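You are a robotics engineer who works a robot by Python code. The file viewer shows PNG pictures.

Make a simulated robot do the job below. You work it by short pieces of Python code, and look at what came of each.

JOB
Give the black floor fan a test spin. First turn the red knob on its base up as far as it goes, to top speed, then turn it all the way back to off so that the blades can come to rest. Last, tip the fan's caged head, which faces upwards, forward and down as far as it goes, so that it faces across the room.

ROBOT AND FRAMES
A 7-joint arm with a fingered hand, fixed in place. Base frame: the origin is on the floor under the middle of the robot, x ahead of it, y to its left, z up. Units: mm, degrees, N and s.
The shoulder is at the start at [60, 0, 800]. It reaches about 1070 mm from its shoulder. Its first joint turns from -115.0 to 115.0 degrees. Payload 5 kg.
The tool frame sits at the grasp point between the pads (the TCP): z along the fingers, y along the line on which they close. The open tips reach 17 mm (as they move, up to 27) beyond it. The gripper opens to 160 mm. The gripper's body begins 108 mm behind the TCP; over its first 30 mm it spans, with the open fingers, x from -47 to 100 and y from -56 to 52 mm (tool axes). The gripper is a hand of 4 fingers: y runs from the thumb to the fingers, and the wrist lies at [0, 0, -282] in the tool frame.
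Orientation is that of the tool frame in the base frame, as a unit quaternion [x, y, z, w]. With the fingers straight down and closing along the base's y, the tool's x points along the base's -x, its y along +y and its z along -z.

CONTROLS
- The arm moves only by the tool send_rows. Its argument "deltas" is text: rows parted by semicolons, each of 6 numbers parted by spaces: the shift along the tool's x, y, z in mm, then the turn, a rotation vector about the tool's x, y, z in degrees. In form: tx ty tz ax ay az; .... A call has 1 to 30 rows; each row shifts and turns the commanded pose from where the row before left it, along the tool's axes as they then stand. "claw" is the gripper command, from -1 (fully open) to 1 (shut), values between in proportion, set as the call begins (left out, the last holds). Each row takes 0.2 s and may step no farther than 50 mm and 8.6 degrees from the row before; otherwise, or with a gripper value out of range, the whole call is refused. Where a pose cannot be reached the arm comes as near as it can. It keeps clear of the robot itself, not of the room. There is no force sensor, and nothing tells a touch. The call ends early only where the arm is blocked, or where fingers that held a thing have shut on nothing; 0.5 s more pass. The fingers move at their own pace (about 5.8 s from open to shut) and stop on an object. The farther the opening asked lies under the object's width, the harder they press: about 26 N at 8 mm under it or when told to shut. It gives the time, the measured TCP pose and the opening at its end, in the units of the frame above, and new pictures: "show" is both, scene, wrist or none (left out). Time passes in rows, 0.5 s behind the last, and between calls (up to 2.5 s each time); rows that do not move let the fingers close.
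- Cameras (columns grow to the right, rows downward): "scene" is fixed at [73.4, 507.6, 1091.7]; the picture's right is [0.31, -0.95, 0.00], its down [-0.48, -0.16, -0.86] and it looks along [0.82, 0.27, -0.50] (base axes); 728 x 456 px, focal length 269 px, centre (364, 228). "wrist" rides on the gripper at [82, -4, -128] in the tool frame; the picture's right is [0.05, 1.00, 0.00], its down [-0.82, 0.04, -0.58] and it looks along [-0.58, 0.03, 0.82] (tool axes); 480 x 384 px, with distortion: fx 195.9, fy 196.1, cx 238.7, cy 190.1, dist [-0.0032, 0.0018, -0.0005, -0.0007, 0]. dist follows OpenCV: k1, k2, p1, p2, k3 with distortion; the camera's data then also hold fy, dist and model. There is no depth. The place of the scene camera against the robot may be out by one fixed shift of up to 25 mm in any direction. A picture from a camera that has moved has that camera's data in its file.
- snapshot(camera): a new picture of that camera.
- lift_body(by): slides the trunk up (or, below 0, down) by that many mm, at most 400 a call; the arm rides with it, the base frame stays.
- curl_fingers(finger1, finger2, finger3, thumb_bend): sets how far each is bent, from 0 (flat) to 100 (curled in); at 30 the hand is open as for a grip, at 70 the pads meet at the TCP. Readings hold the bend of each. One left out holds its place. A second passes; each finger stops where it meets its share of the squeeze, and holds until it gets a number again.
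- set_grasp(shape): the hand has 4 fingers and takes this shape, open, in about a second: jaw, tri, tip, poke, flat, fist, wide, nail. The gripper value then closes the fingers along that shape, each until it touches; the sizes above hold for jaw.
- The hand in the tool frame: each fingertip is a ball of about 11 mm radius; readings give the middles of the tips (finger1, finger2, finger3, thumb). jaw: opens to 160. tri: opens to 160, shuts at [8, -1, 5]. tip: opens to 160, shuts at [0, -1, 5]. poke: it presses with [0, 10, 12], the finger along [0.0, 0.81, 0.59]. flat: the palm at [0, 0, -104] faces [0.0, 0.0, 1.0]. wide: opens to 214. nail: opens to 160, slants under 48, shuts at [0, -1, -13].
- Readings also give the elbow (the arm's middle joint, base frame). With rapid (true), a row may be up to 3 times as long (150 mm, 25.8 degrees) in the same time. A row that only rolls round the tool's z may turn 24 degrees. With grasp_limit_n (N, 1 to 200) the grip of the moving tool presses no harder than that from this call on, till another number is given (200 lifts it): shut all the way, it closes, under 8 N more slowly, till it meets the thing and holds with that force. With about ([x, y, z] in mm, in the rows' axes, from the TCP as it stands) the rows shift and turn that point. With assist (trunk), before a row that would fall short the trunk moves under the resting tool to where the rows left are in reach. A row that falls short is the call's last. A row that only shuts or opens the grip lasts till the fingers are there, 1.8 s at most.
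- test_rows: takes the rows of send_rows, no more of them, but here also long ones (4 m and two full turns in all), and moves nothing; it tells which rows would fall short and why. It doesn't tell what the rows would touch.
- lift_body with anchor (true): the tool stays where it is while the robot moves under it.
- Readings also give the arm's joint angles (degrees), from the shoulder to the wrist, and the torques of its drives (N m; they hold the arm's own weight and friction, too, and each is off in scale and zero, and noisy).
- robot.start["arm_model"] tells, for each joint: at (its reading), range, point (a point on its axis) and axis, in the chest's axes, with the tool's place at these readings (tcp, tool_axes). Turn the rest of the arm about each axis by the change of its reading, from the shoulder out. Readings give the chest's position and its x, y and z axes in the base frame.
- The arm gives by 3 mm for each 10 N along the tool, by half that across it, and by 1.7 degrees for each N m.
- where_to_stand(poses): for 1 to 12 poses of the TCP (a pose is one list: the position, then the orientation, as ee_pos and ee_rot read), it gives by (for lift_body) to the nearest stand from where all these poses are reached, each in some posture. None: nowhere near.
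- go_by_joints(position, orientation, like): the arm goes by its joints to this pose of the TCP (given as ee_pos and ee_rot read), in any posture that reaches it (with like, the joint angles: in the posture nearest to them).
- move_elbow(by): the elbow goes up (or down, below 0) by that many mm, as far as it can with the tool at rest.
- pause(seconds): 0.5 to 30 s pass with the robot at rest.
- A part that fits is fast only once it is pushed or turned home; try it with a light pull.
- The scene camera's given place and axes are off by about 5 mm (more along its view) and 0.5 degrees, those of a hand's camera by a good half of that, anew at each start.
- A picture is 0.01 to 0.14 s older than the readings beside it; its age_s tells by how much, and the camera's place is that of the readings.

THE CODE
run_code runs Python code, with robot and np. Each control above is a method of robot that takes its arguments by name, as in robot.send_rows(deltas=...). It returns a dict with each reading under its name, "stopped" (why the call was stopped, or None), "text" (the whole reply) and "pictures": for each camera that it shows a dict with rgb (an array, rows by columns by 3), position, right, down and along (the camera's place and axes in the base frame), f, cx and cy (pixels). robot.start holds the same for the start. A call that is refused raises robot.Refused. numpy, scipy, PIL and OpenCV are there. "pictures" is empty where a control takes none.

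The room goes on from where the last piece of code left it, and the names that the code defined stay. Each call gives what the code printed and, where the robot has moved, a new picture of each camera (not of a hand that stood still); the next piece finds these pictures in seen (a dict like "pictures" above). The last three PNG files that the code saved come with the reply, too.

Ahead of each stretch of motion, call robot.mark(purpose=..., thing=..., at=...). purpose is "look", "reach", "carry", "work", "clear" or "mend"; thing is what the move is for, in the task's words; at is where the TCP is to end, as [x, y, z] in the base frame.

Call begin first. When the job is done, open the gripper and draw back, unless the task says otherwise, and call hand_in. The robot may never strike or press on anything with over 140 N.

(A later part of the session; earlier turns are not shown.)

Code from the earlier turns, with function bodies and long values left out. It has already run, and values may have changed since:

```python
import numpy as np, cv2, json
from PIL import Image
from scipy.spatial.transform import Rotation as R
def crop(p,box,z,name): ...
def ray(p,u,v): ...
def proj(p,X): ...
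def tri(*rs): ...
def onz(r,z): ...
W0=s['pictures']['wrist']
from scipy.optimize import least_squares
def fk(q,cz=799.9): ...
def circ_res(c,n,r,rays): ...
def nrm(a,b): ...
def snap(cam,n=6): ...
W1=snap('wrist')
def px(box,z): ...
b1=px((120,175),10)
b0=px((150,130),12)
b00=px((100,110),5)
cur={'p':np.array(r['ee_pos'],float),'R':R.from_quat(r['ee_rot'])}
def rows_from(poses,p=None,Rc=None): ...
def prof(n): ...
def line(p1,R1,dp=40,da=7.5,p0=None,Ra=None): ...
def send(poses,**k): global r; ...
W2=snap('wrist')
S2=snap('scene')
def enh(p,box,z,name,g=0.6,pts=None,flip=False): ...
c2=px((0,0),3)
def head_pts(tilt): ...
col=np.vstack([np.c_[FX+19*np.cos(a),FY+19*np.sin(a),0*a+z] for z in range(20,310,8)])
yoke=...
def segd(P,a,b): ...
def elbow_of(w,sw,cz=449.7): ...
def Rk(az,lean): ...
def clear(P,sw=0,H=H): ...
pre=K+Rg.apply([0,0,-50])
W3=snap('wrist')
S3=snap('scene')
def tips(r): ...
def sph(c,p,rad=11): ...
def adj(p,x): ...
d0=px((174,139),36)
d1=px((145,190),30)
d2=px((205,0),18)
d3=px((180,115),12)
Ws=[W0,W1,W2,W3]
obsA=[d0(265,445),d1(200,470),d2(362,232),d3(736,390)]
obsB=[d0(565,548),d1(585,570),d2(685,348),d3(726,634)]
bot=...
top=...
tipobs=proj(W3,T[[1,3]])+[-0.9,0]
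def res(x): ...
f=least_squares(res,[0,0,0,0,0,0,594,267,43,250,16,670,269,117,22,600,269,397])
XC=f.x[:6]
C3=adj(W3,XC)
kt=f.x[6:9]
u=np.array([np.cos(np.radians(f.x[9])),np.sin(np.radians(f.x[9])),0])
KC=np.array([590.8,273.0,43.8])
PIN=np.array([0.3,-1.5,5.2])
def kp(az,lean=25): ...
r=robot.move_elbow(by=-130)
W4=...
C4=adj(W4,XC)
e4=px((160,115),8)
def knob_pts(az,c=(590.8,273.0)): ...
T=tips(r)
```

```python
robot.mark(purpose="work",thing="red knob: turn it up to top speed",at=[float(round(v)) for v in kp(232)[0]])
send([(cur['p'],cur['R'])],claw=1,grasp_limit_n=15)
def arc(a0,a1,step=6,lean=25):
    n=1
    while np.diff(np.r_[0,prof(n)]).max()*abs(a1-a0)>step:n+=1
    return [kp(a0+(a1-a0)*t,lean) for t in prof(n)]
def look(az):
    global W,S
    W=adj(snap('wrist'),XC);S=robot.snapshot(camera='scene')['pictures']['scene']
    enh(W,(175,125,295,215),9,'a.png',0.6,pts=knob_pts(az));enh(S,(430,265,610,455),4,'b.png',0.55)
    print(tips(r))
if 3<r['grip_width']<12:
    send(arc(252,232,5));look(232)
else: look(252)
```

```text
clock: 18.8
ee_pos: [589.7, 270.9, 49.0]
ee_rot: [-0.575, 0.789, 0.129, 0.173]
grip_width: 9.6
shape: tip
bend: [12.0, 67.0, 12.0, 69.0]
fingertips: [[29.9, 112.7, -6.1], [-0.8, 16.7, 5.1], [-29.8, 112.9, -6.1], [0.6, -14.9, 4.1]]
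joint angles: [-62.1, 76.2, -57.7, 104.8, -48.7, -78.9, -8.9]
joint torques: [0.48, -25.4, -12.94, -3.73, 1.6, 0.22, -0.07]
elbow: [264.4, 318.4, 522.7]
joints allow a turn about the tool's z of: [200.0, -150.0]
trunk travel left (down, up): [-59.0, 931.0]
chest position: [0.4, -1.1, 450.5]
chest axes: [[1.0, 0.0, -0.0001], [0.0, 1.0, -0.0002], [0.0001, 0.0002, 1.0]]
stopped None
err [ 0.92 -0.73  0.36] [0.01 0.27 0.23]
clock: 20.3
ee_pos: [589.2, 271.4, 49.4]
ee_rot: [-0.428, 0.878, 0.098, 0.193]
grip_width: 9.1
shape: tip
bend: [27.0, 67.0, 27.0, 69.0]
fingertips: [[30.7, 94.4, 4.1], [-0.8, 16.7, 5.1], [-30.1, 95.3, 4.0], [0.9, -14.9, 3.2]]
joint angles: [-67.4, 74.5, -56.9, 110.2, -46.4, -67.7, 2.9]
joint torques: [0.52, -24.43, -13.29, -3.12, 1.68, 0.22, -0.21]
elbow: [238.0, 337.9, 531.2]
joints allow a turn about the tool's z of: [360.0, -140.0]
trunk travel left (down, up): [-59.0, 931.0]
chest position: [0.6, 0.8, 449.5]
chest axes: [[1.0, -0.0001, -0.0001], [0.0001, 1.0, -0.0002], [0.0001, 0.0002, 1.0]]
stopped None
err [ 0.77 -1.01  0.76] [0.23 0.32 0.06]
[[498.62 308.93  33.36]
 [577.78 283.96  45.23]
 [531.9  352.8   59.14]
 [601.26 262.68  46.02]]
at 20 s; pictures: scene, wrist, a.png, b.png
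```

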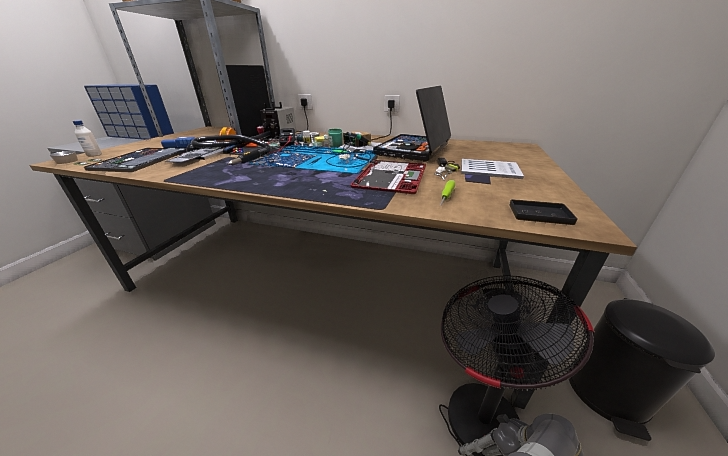

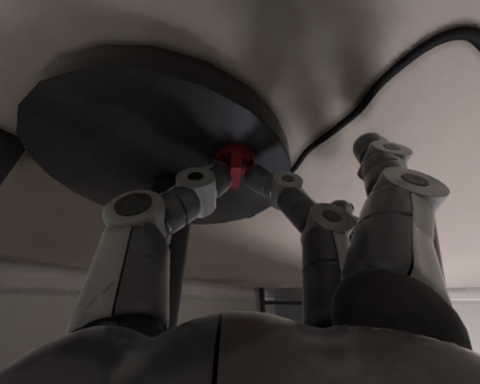

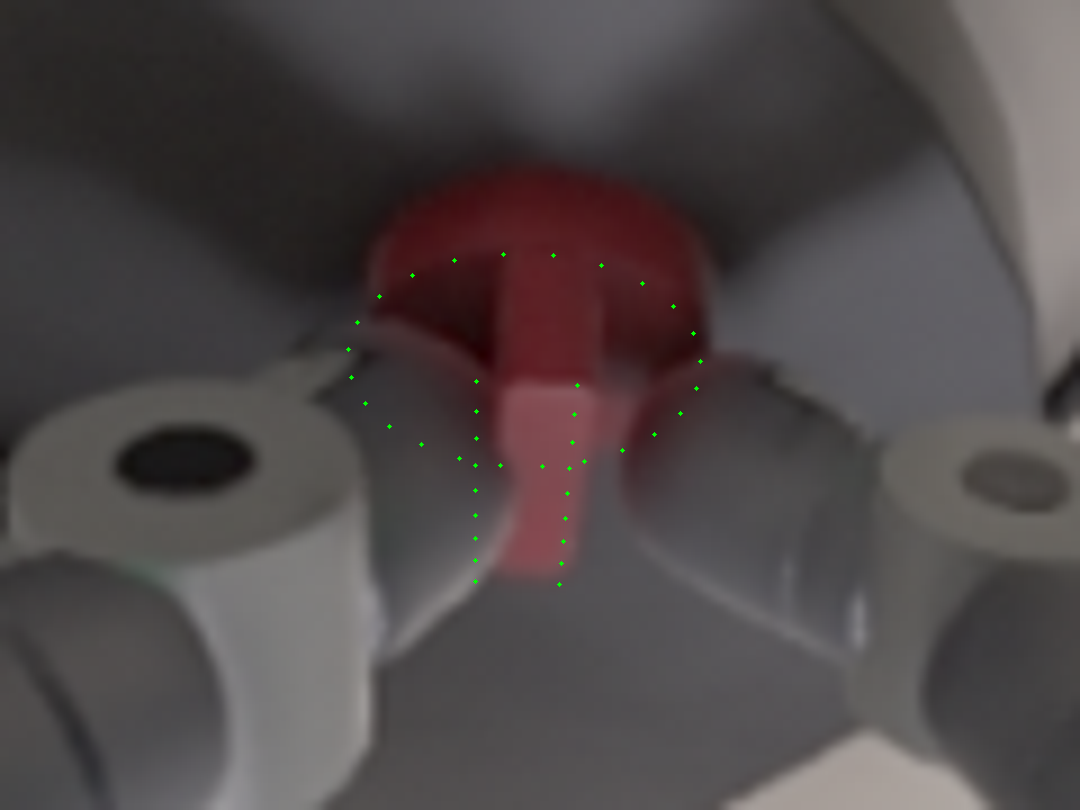

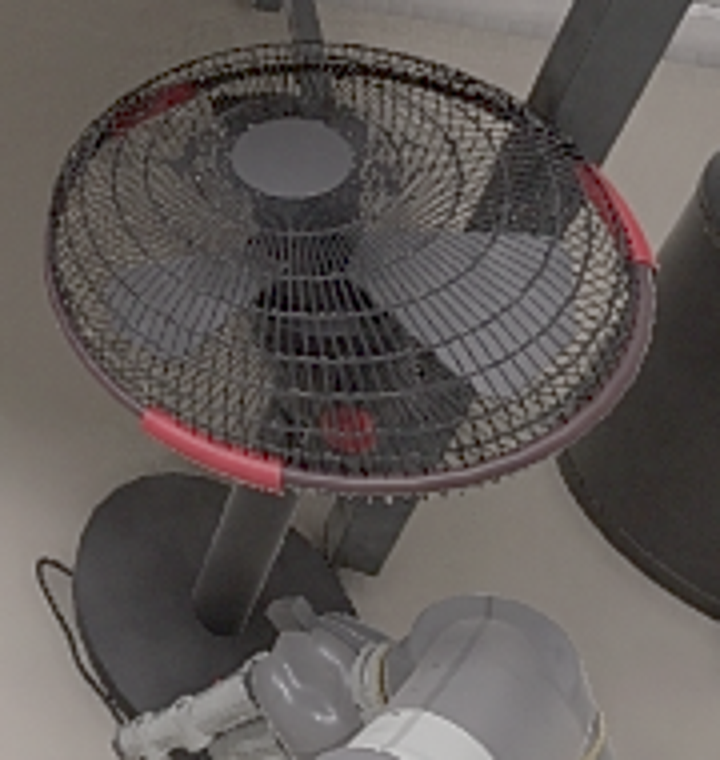

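```python
q=robot.snapshot(camera='wrist');print({k:v for k,v in q.items() if k!='pictures'})
print(robot.test_rows(deltas='0 0 0 0 0 0')['text'])
enh(q['pictures']['wrist'],(0,0,480,384),3,'a.png',0.6)
```

```text
{'stopped': None, 'text': 'taken', 'taken': ''}
every row is in reach
fingertips at the last pose, as now bent (base frame): [[499.0, 311.0, 34.0], [577.0, 285.0, 44.0], [532.0, 353.0, 59.0], [601.0, 265.0, 46.0]]
at 22 s; pictures: scene, wrist, a.png
```

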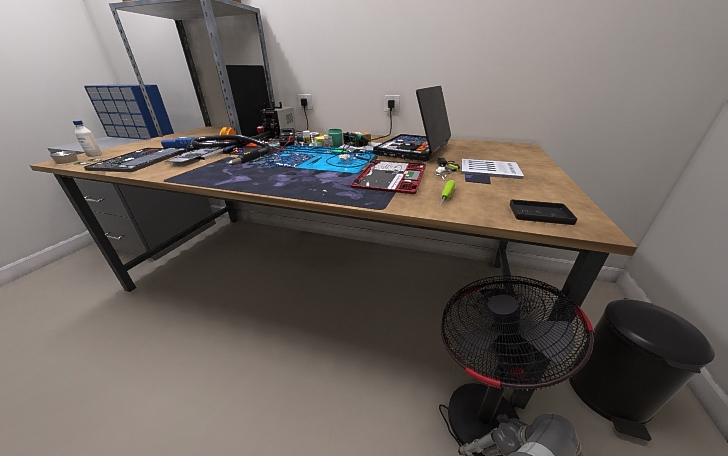

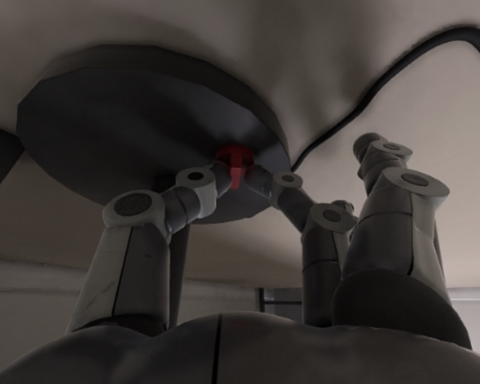

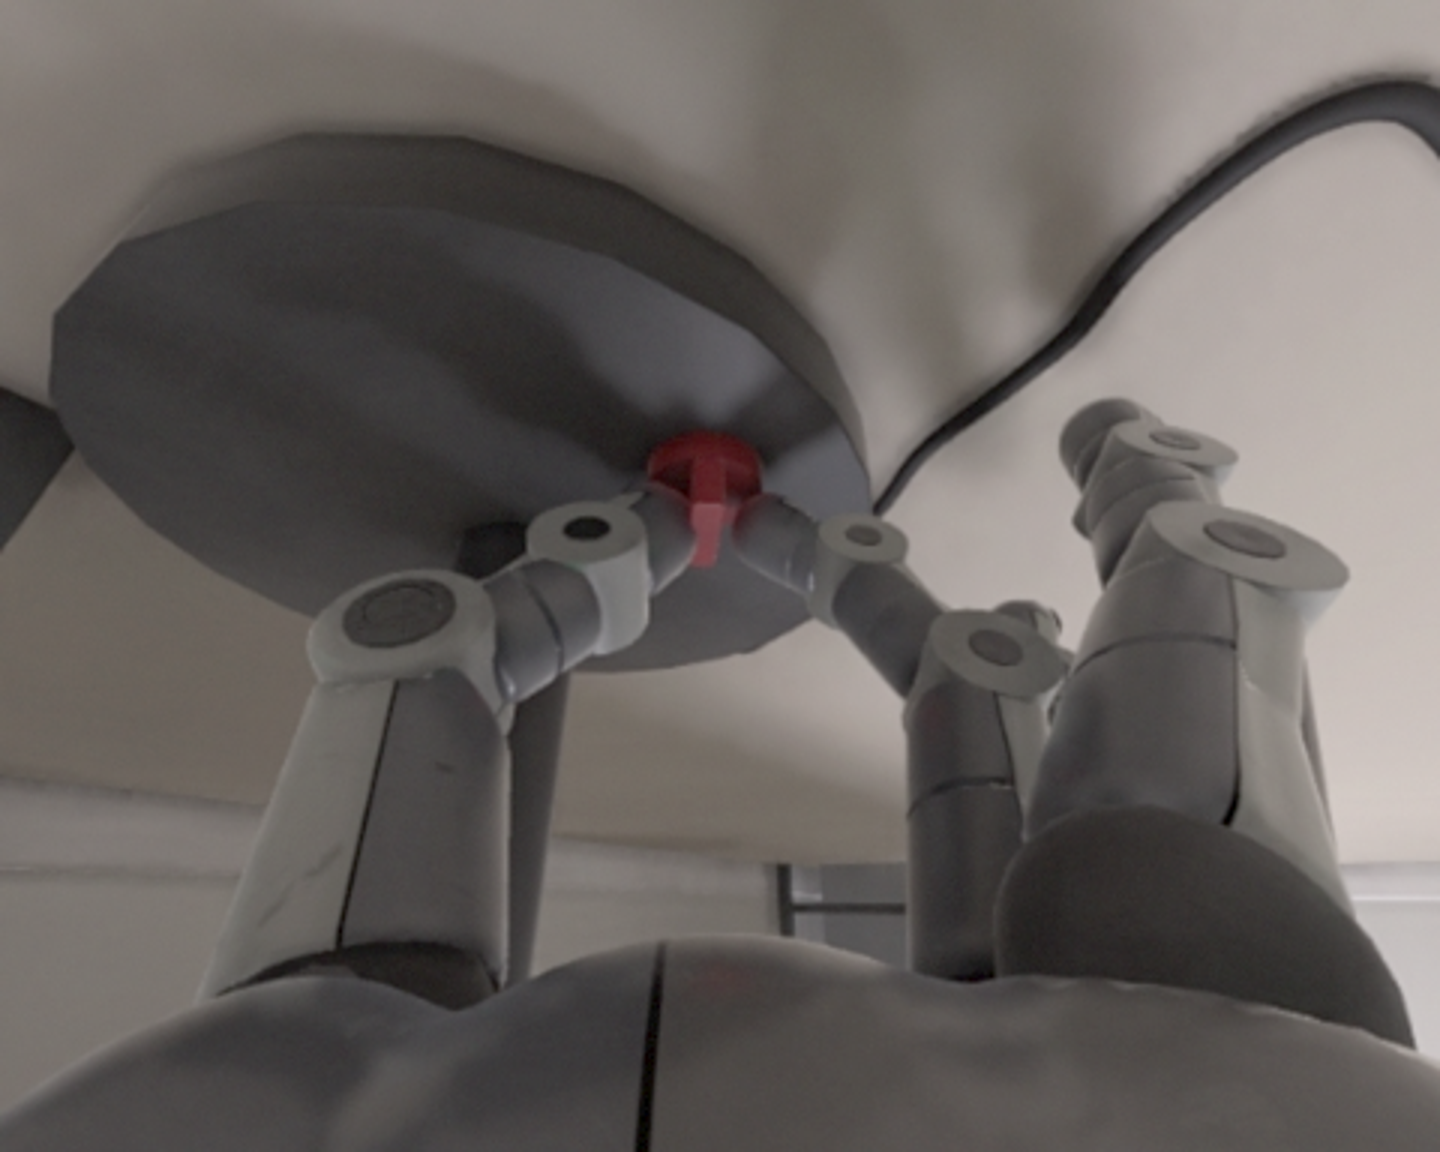

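```python
def arc(a0,a1,step=6,l0=25,l1=None):
    l1=l0 if l1 is None else l1;n=1
    while np.diff(np.r_[0,prof(n)]).max()*abs(a1-a0)>step:n+=1
    return [kp(a0+(a1-a0)*t,l0+(l1-l0)*t) for t in prof(n)]
robot.mark(purpose="work",thing="red knob: turn it up to top speed",at=[float(round(v)) for v in kp(195)[0]])
send(arc(232,195,6,25,22));look(195)
```

```text
clock: 24.4
ee_pos: [590.9, 273.6, 49.0]
ee_rot: [-0.133, 0.972, 0.03, 0.19]
grip_width: 9.3
shape: tip
bend: [27.0, 67.0, 27.0, 69.0]
fingertips: [[30.7, 94.4, 4.1], [-0.8, 16.7, 5.1], [-30.1, 95.3, 4.0], [0.5, -14.4, 4.1]]
joint angles: [-74.6, 72.3, -55.5, 110.1, -60.7, -45.0, 41.0]
joint torques: [-0.42, -23.72, -12.76, -3.35, 1.14, 0.71, 0.03]
elbow: [190.9, 350.0, 546.8]
joints allow a turn about the tool's z of: [330.0, -160.0]
trunk travel left (down, up): [-59.0, 931.0]
chest position: [0.6, 0.8, 449.9]
chest axes: [[1.0, -0.0001, -0.0001], [0.0001, 1.0, -0.0002], [0.0001, 0.0002, 1.0]]
stopped None
err [ 2.1  -0.42  0.27] [ 0.48 -0.06  0.67]
[[539.49 357.34  34.35]
 [588.95 290.43  44.71]
 [593.47 373.23  57.4 ]
 [595.83 260.06  44.9 ]]
at 25 s; pictures: scene, wrist, a.png, b.png
```

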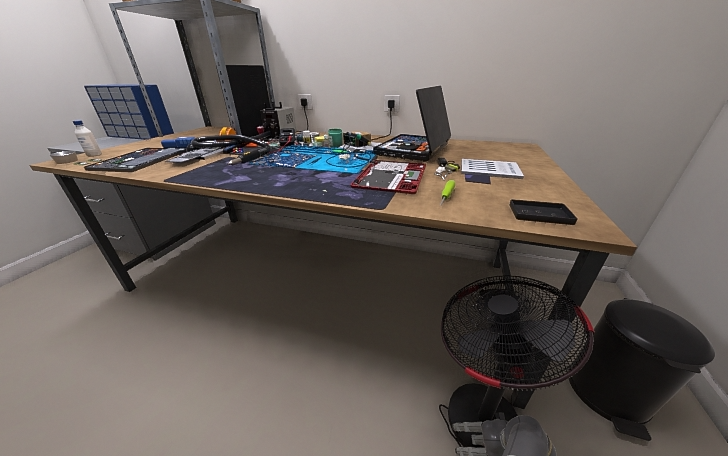

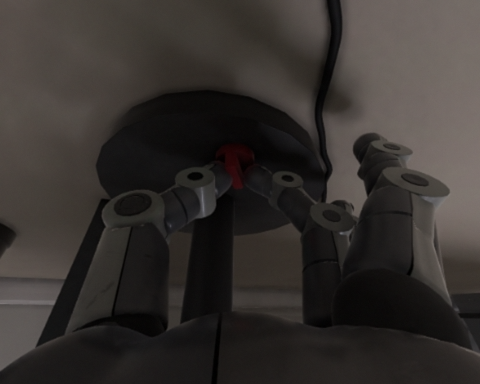

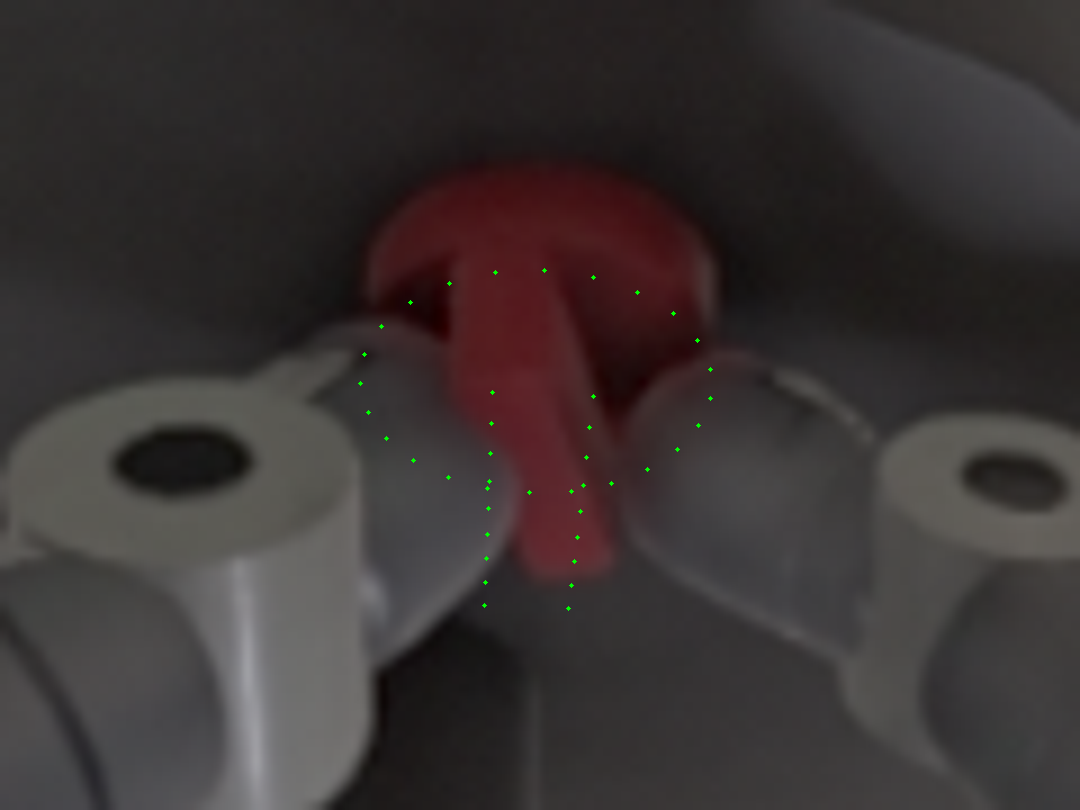

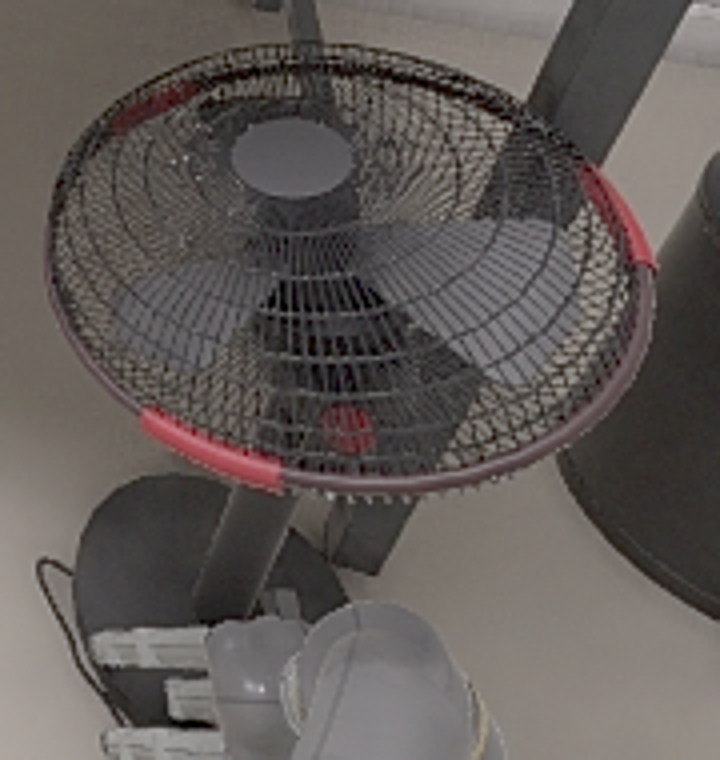

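```python
e5=px((175,125),9)
def bar(W,n,f_):
    A=onz(ray(W,*e5(*n)),46.75);B=onz(ray(W,*e5(*f_)),46.75);d=A-B
    print('az',np.degrees(np.arctan2(d[1],d[0]))%360,'len',np.linalg.norm(d),'c',(A+B)/2)
bar(W,(502,372),(567,578));W5=W
def enh2(p,name):
    a=np.asarray(p['rgb'],float)[125:215,175:295];a=np.clip(a/np.percentile(a[15:70,35:85,0],99.5),0,1)
    Image.fromarray((a**.8*255).astype(np.uint8)).resize((1080,810),Image.BICUBIC).save(name)
enh2(W,'a.png');W=adj(snap('wrist'),XC);enh2(W,'b.png')
```

```text
az 208.1347295112547 len 30.15598434227789 c [586.98 272.06  46.75]
at 27 s; pictures: a.png, b.png
```

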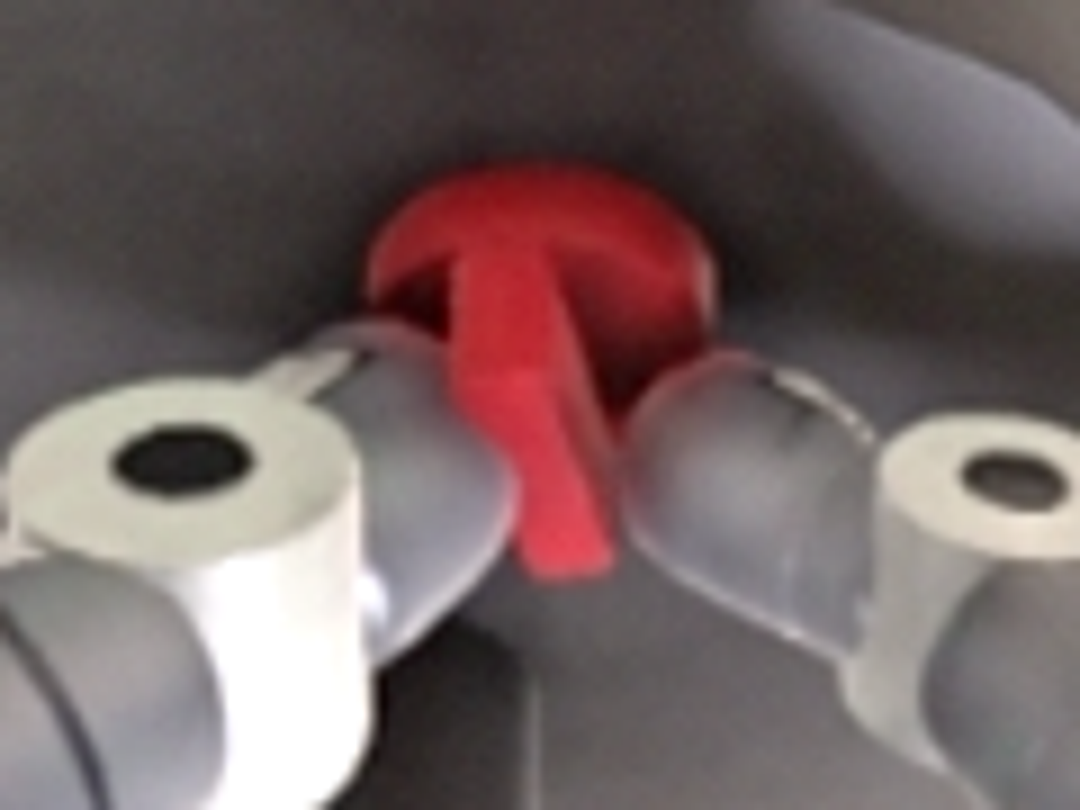

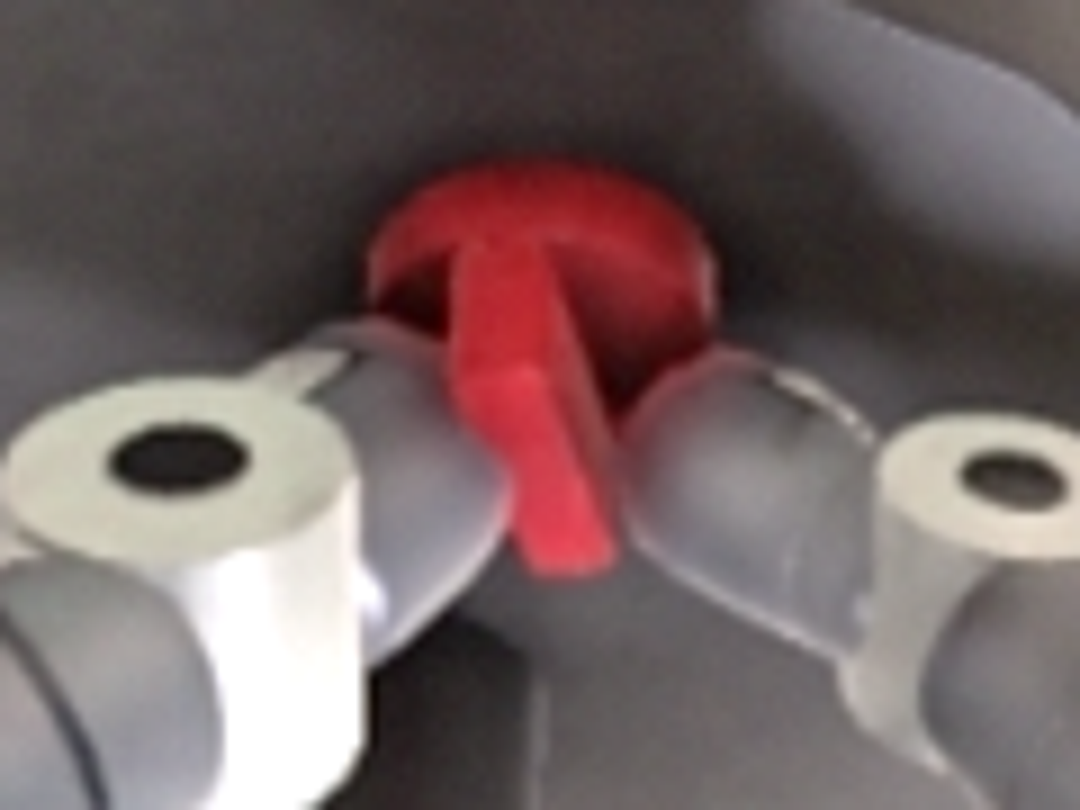

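```python
KC=np.array([589.3,272.8,43.3])
robot.mark(purpose="work",thing="red knob: turn it up to top speed",at=[float(round(v)) for v in kp(180)[0]])
send(arc(195,180,5,22,21),claw=1,grasp_limit_n=22);look(180);enh2(W,'a.png')
```

```text
clock: 27.8
ee_pos: [590.1, 274.5, 49.0]
ee_rot: [-0.005, 0.983, 0.007, 0.182]
grip_width: 8.4
shape: tip
bend: [27.0, 67.0, 28.0, 69.0]
fingertips: [[30.7, 94.4, 4.1], [-0.8, 16.7, 5.1], [-30.0, 93.6, 3.8], [0.5, -14.4, 4.1]]
joint angles: [-75.4, 71.4, -54.3, 107.5, -74.3, -38.6, 64.9]
joint torques: [-1.33, -23.8, -11.08, -3.46, 0.49, 0.7, 0.08]
elbow: [185.7, 355.1, 550.2]
joints allow a turn about the tool's z of: [110.0, -220.0]
trunk travel left (down, up): [-59.0, 931.0]
chest position: [0.6, 0.8, 449.9]
chest axes: [[1.0, -0.0001, 0.0], [0.0001, 1.0, -0.0002], [0.0, 0.0002, 1.0]]
stopped None
err [2.38 0.2  0.74] [0.68 0.02 0.71]
[[561.73 368.73  35.31]
 [592.47 291.28  44.72]
 [618.31 368.36  57.31]
 [591.28 260.16  44.82]]
at 28 s; pictures: scene, wrist, b.png, a.png
```

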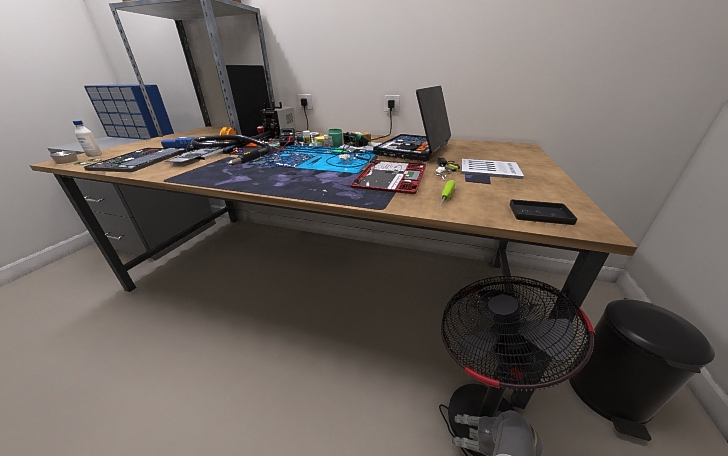

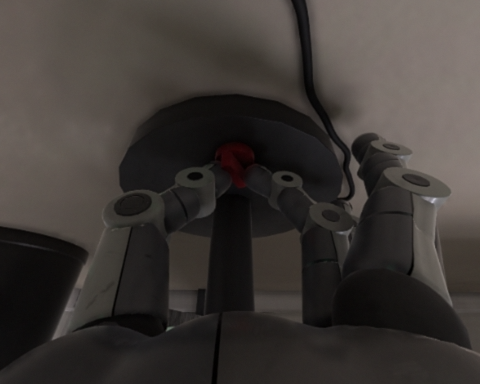

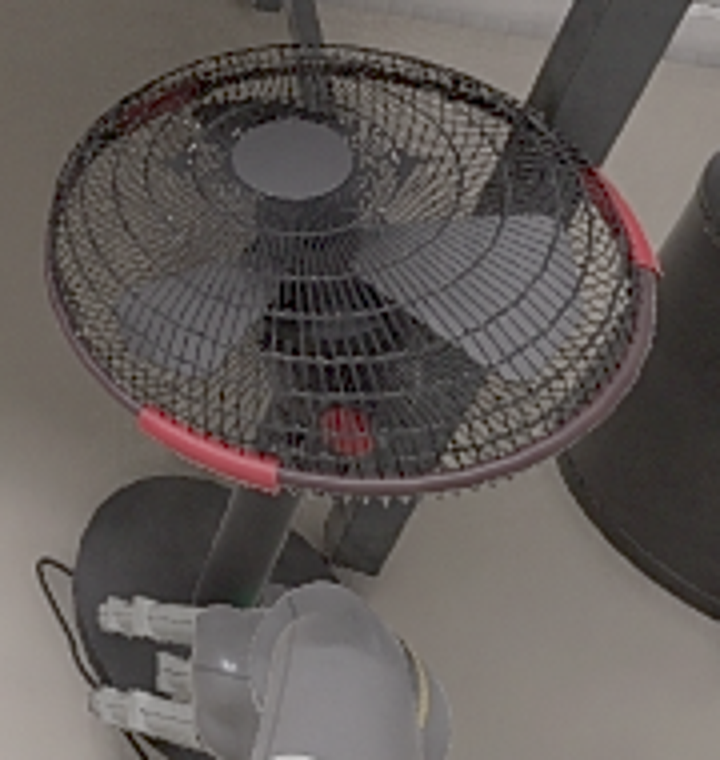

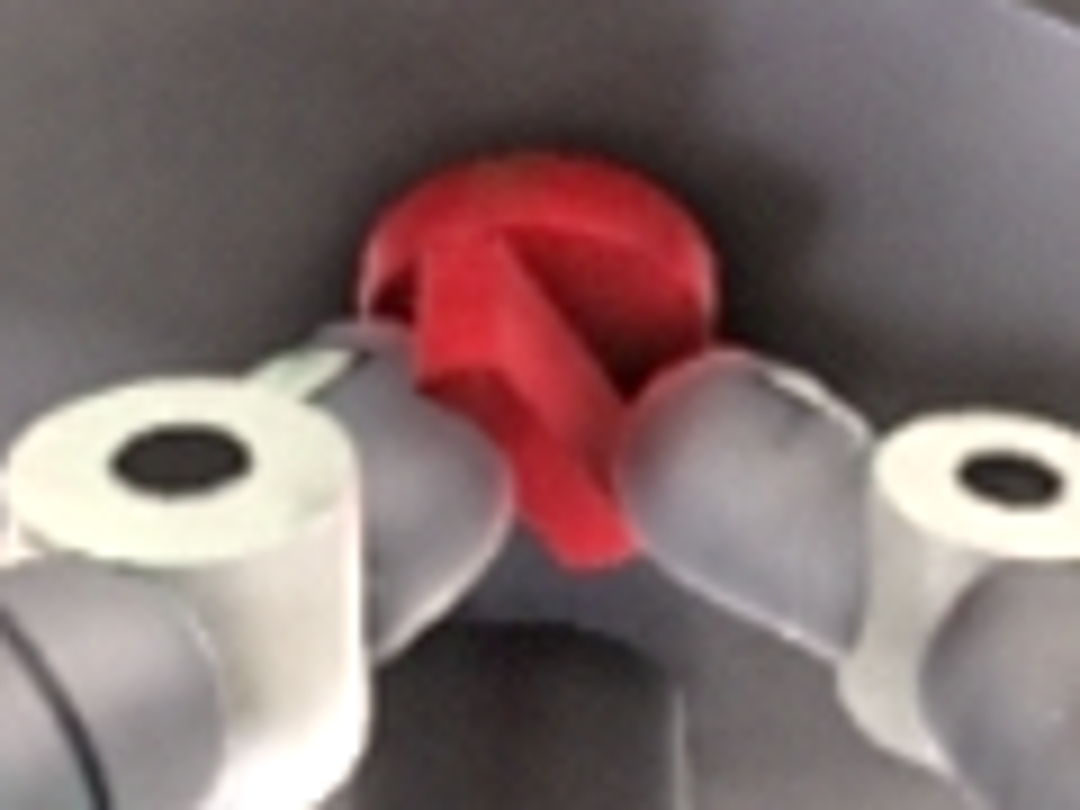

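```python
W6=adj(snap('wrist'),XC);S6=snap('scene');r6=r
bar(W6,(460,373),(602,564))
T=tips(r)
A=onz(ray(W6,*e5(460,373)),46.75);B=onz(ray(W6,*e5(602,564)),46.75);c=(A+B)/2;u=(A-B)/np.linalg.norm(A-B);v=np.array([-u[1],u[0],0])
print('tips in bar frame',[((t-c)@u,(t-c)@v,t[2]) for t in T[[1,3]]])
a=np.radians(np.arange(0,360,3))
basep=np.vstack([np.c_[669.7+118.3*np.cos(a),273.2+118.3*np.sin(a),0*a+z] for z in (0,24.4)])
enh(W6,(110,85,360,245),6,'a.png',0.5,pts=np.vstack([basep,knob_pts(206,c[:2]),sph(T[1],W6),sph(T[3],W6)]))
def shift(Pa,Pb,u,v,h=7):
    A=cv2.resize(np.asarray(Pa['rgb'],np.float32)[v-h:v+h,u-h:u+h],None,fx=8,fy=8,interpolation=cv2.INTER_CUBIC)
    B=cv2.resize(np.asarray(Pb['rgb'],np.float32)[v-h-6:v+h+6,u-h-6:u+h+6],None,fx=8,fy=8,interpolation=cv2.INTER_CUBIC)
    m=cv2.matchTemplate(B[...,0]-B[...,1],A[...,0]-A[...,1],cv2.TM_CCOEFF_NORMED);l=cv2.minMaxLoc(m)[3];return (np.array(l)-48)/8
for (u_,v_,z) in [(500,384,474),(467,370,447),(591,331,560),(576,307,550),(517,372,396)]:
    d=shift(S2,S6,u_,v_);print(d,onz(ray(S6,u_,v_),z),onz(ray(S6,u_+d[0],v_+d[1]),z)-onz(ray(S6,u_,v_),z))
enh(S6,(430,375,550,456),10,'b.png',0.5)
```

```text
az 207.25588965944223 len 29.215305699602645 c [587.64 273.14  46.75]
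tips in bar frame [(np.float64(-12.598616523984257), np.float64(-13.91664658446413), np.float64(44.72452458111011)), (np.float64(2.70827160158643), np.float64(13.205113211819194), np.float64(44.821072310095076))]
[-0.88  0.  ] [503.27 321.13 474.  ] [-0.62  1.9   0.  ]
[-0.62 -0.25] [534.22 387.66 447.  ] [0.2  1.48 0.  ]
[0.38 0.75] [645.97 129.21 560.  ] [-2.22 -0.03  0.  ]
[0.62 0.5 ] [734.25 130.78 550.  ] [-1.52 -0.99  0.  ]
[-0.88  0.38] [606.39 251.   396.  ] [-1.87  2.39 -0.  ]
at 30 s; pictures: a.png, b.png
```

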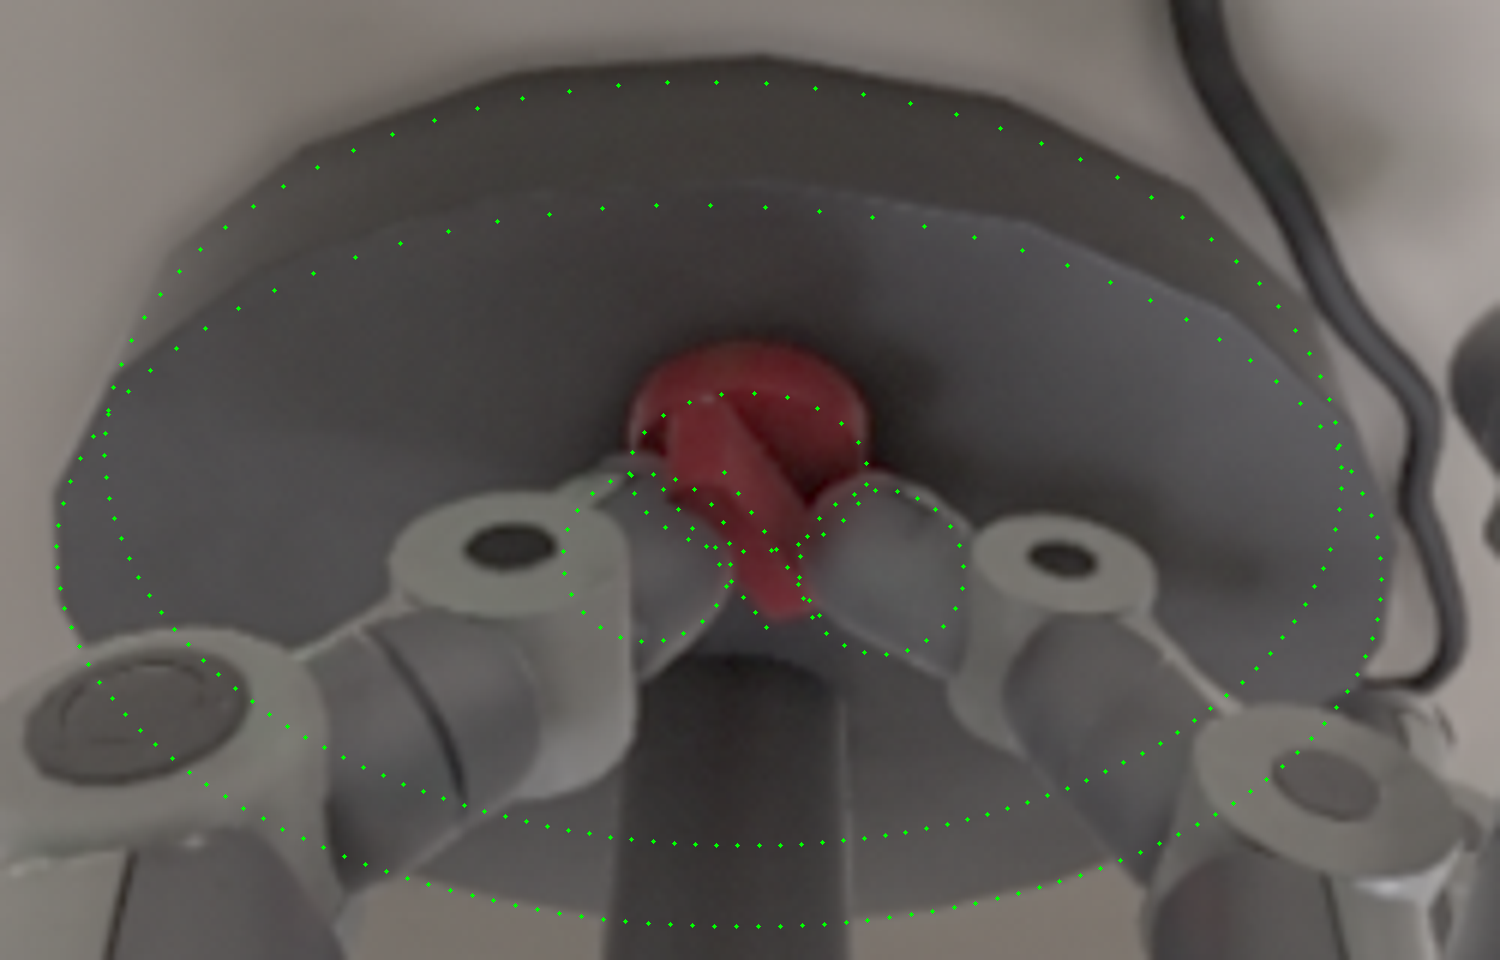

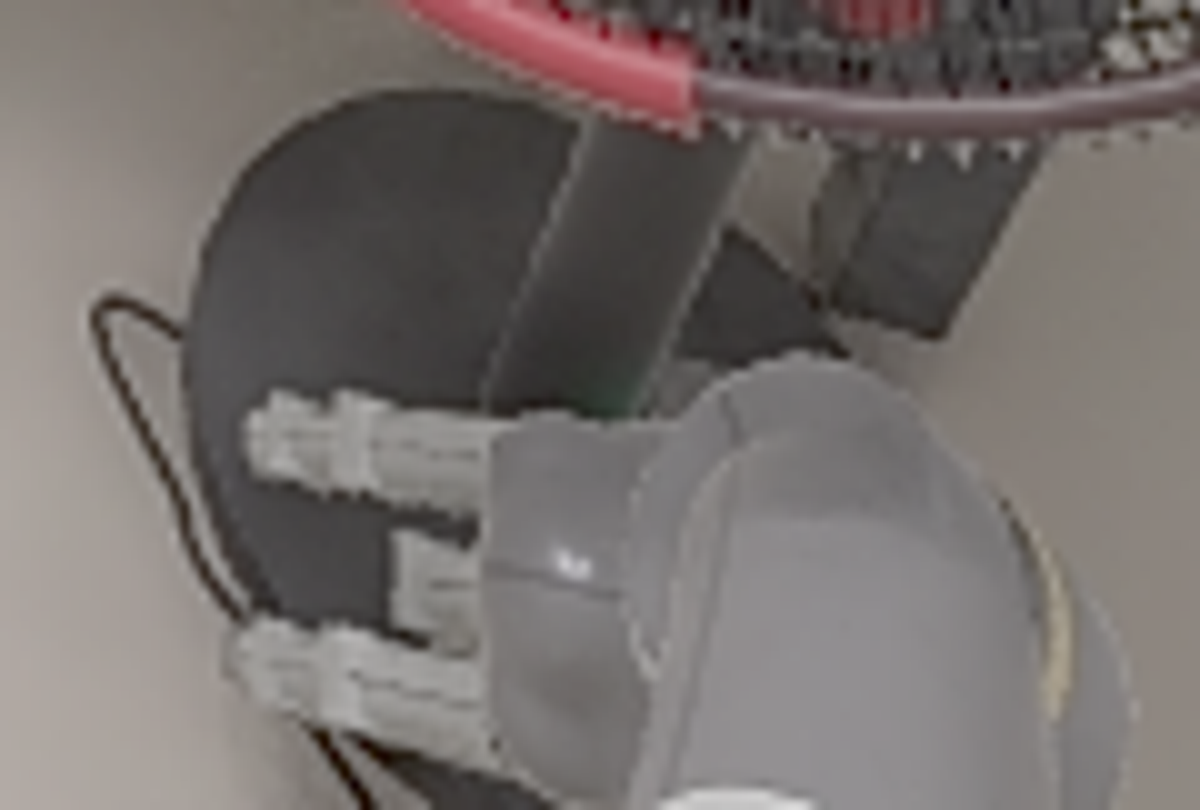

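```python
Rt=R.from_quat(r['ee_rot']);pt=np.array(r['ee_pos'])
def intool(u,v,x):
    o,d=ray(W6,u,v);o=Rt.inv().apply(o-pt);d=Rt.inv().apply(d);return o+d*(x-o[0])/d[0]
g=px((110,85),6)
for uv in [(512,548),(390,560),(628,545),(135,722),(325,730),(150,630),(130,820)]: print(uv,intool(*g(*uv),13))
J=[(-32,-10,12),(-50,-42,15),(-43,-108,16)]
def thumb_clear(p,Rr):
    pts=[]
    a=np.radians(np.arange(0,360,20))
    for (y0,z0,r0),(y1,z1,r1) in zip(J[:-1],J[1:]):
        for t in np.linspace(0,1,8):
            for x in (-14,0,14):
                rr=r0+(r1-r0)*t;pts.append(np.c_[0*a+x,y0+(y1-y0)*t+rr*np.cos(a),z0+(z1-z0)*t+rr*np.sin(a)])
    P=p+Rr.apply(np.vstack(pts));return np.linalg.norm(P[:,:2]-[668.5,273.5],axis=1).min()-19
for l in (25,32,40):
    print(l,[(az,round(thumb_clear(*kp(az,l)),1)) for az in (240,252,265,275,285)])
```

```text
(512, 548) [ 13.   -27.94 -15.04]
(390, 560) [ 13.   -40.53 -18.58]
(628, 545) [ 13.   -15.18 -13.33]
(135, 722) [ 13.   -55.65 -46.99]
(325, 730) [ 13.   -38.97 -47.13]
(150, 630) [ 13.   -60.11 -33.16]
(130, 820) [ 13.   -50.91 -59.03]
25 [(240, np.float64(21.9)), (252, np.float64(12.8)), (265, np.float64(1.4)), (275, np.float64(-3.5)), (285, np.float64(-5.8))]
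32 [(240, np.float64(23.8)), (252, np.float64(16.2)), (265, np.float64(5.1)), (275, np.float64(-2.2)), (285, np.float64(-4.9))]
40 [(240, np.float64(25.4)), (252, np.float64(19.2)), (265, np.float64(9.1)), (275, np.float64(0.1)), (285, np.float64(-5.8))]
at 30 s; pictures: none, as the robot has not moved
```

```python
J=[(-28,-15,13),(-55.6,-47,16),(-45,-108,15)]
for l in (25,30,35,40,50):
    print(l,[(az,round(thumb_clear(*kp(az,l)),1)) for az in (245,252,258,262,266,270,275)], 'f1 z',(kp(260,l)[0]+kp(260,l)[1].apply([30.7,94,4]))[2].round(1),'cam z',(kp(260,l)[0]+kp(260,l)[1].apply([100,0,-108]))[2].round(1))
q=robot.snapshot(camera='scene')['pictures']['scene'];enh(q,(430,265,610,455),4,'b.png',0.55)
enh(C4,(60,120,260,340),5,'a.png',0.5,pts=col)
```

```text
25 [(245, np.float64(18.8)), (252, np.float64(12.0)), (258, np.float64(5.5)), (262, np.float64(1.4)), (266, np.float64(-2.7)), (270, np.float64(-6.5)), (275, np.float64(-9.7))] f1 z 31.5 cam z 103.8
30 [(245, np.float64(21.4)), (252, np.float64(15.1)), (258, np.float64(9.0)), (262, np.float64(4.6)), (266, np.float64(0.4)), (270, np.float64(-3.6)), (275, np.float64(-8.1))] f1 z 29.1 cam z 91.5
35 [(245, np.float64(23.8)), (252, np.float64(17.8)), (258, np.float64(12.0)), (262, np.float64(7.9)), (266, np.float64(3.4)), (270, np.float64(-0.7)), (275, np.float64(-5.8))] f1 z 26.8 cam z 78.8
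40 [(245, np.float64(25.9)), (252, np.float64(20.3)), (258, np.float64(14.8)), (262, np.float64(10.8)), (266, np.float64(6.5)), (270, np.float64(2.1)), (275, np.float64(-3.0))] f1 z 24.7 cam z 65.9
50 [(245, np.float64(29.3)), (252, np.float64(24.4)), (258, np.float64(19.4)), (262, np.float64(15.8)), (266, np.float64(11.9)), (270, np.float64(7.6)), (275, np.float64(1.9))] f1 z 20.8 cam z 39.7
at 32 s; pictures: b.png, a.png
```

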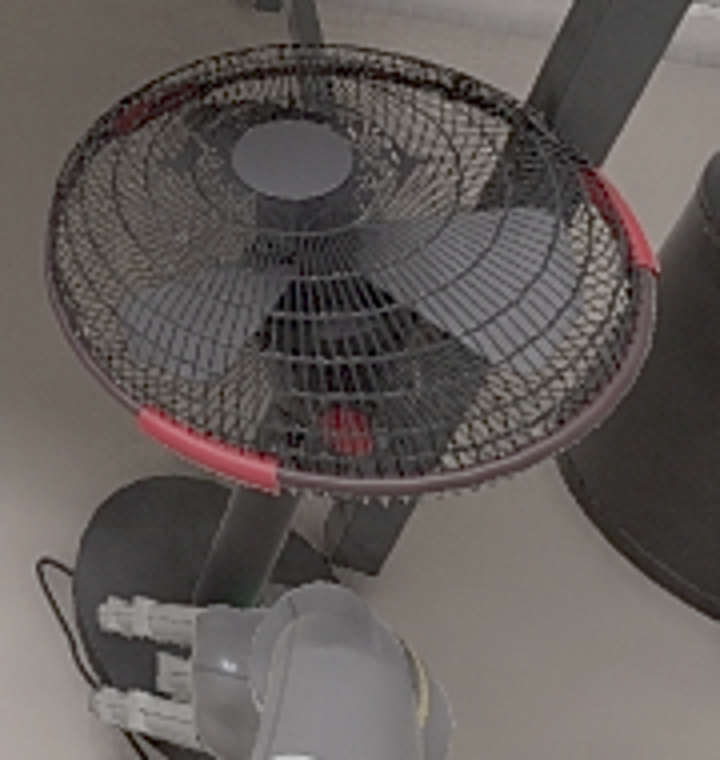

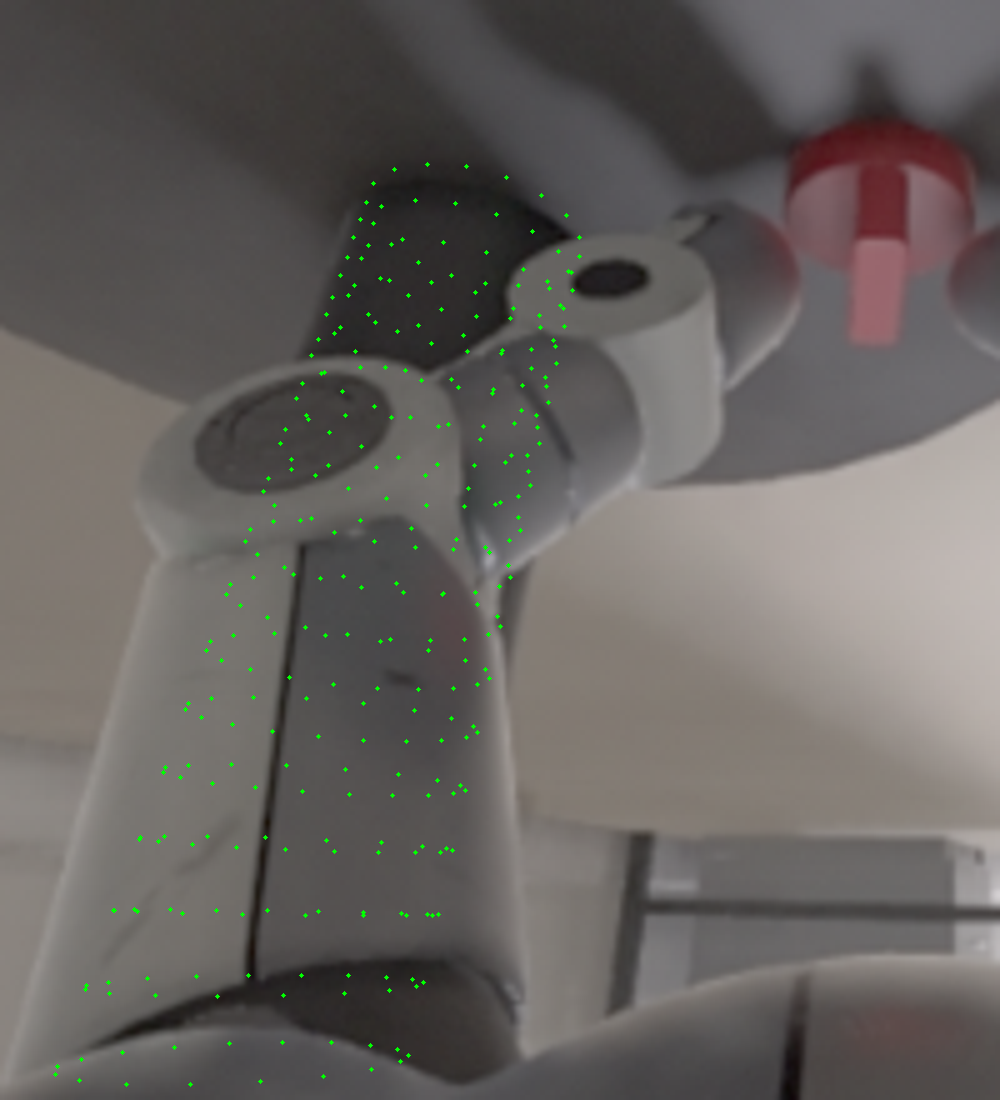

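```python
qs=[robot.snapshot(camera='scene')['pictures']['scene'] for i in range(4)]
ims=[S2,S3,S,S6,q]+qs
print([p['age_s'] for p in ims])
def tile(ims,name,box=(435,270,600,395),z=3,nc=3):
    t=[np.array(Image.fromarray(((np.asarray(p['rgb'],float)/255)**.55*255).astype(np.uint8)).crop(box).resize(((box[2]-box[0])*z,(box[3]-box[1])*z),Image.BICUBIC)) for p in ims]
    while len(t)%nc:t.append(t[0]*0)
    Image.fromarray(np.vstack([np.hstack(t[i:i+nc]) for i in range(0,len(t),nc)])).save(name)
tile(ims,'a.png')
```

```text
[0.095, 0.095, 0.076, 0.099, 0.056, 0.056, 0.066, 0.096, 0.106]
at 34 s; pictures: a.png
```

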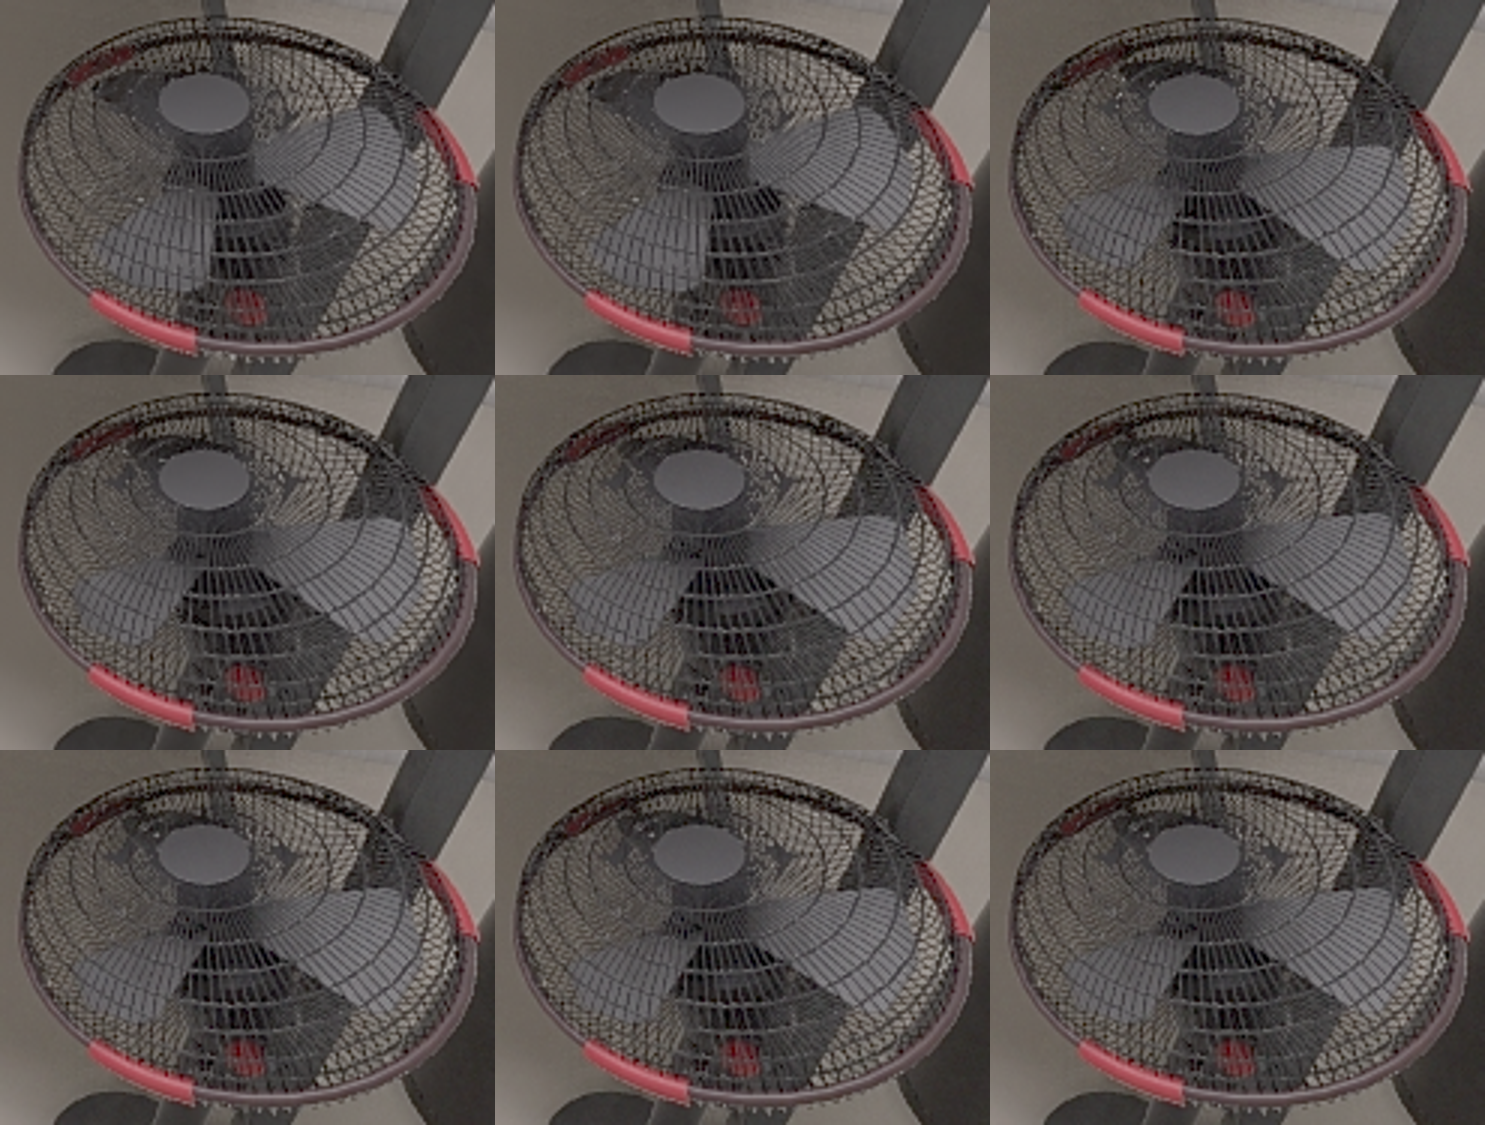

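```python
t_=np.radians(23);nn=np.array([0,np.sin(t_),np.cos(t_)]);ee=np.array([0,np.cos(t_),-np.sin(t_)])
aa=np.radians(np.arange(0,360,0.5))
def ringsig(p):
    g=np.asarray(p['rgb'],np.float32);g=cv2.GaussianBlur(g[...,2]*2-g[...,0]*1.6,(0,0),0.8);o=0
    for rr in range(85,126,5):
        uv=proj(p,np.array([668,258,396])+98*nn+rr*(np.cos(aa)[:,None]*np.array([1.,0,0])+np.sin(aa)[:,None]*ee)).astype(np.float32)
        o=o+cv2.remap(g,uv[None,:,0],uv[None,:,1],cv2.INTER_LINEAR)[0]
    return o
def phase(p):
    o=ringsig(p);o=o-o.mean();return round(np.degrees(np.angle((o*np.exp(3j*aa)).sum()))/3%120,1)
print([phase(p) for p in ims])
qs=[robot.snapshot(camera='scene')['pictures']['scene'] for i in range(24)]
print([(p['age_s'],float(phase(p))) for p in qs])
```

```text
[np.float64(22.6), np.float64(23.0), np.float64(7.5), np.float64(8.3), np.float64(9.6), np.float64(10.6), np.float64(10.4), np.float64(10.6), np.float64(10.0)]
[(0.105, 11.4), (0.049, 11.4), (0.059, 11.0), (0.079, 11.4), (0.089, 11.5), (0.042, 11.6), (0.052, 11.6), (0.062, 11.3), (0.082, 11.7), (0.092, 11.5), (0.045, 11.4), (0.055, 11.4), (0.065, 11.2), (0.085, 11.4), (0.095, 11.2), (0.049, 11.2), (0.059, 11.3), (0.069, 11.7), (0.089, 11.5), (0.099, 11.3), (0.052, 11.3), (0.062, 11.7), (0.072, 11.6), (0.102, 11.7)]
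at 36 s; pictures: none, as the robot has not moved
```

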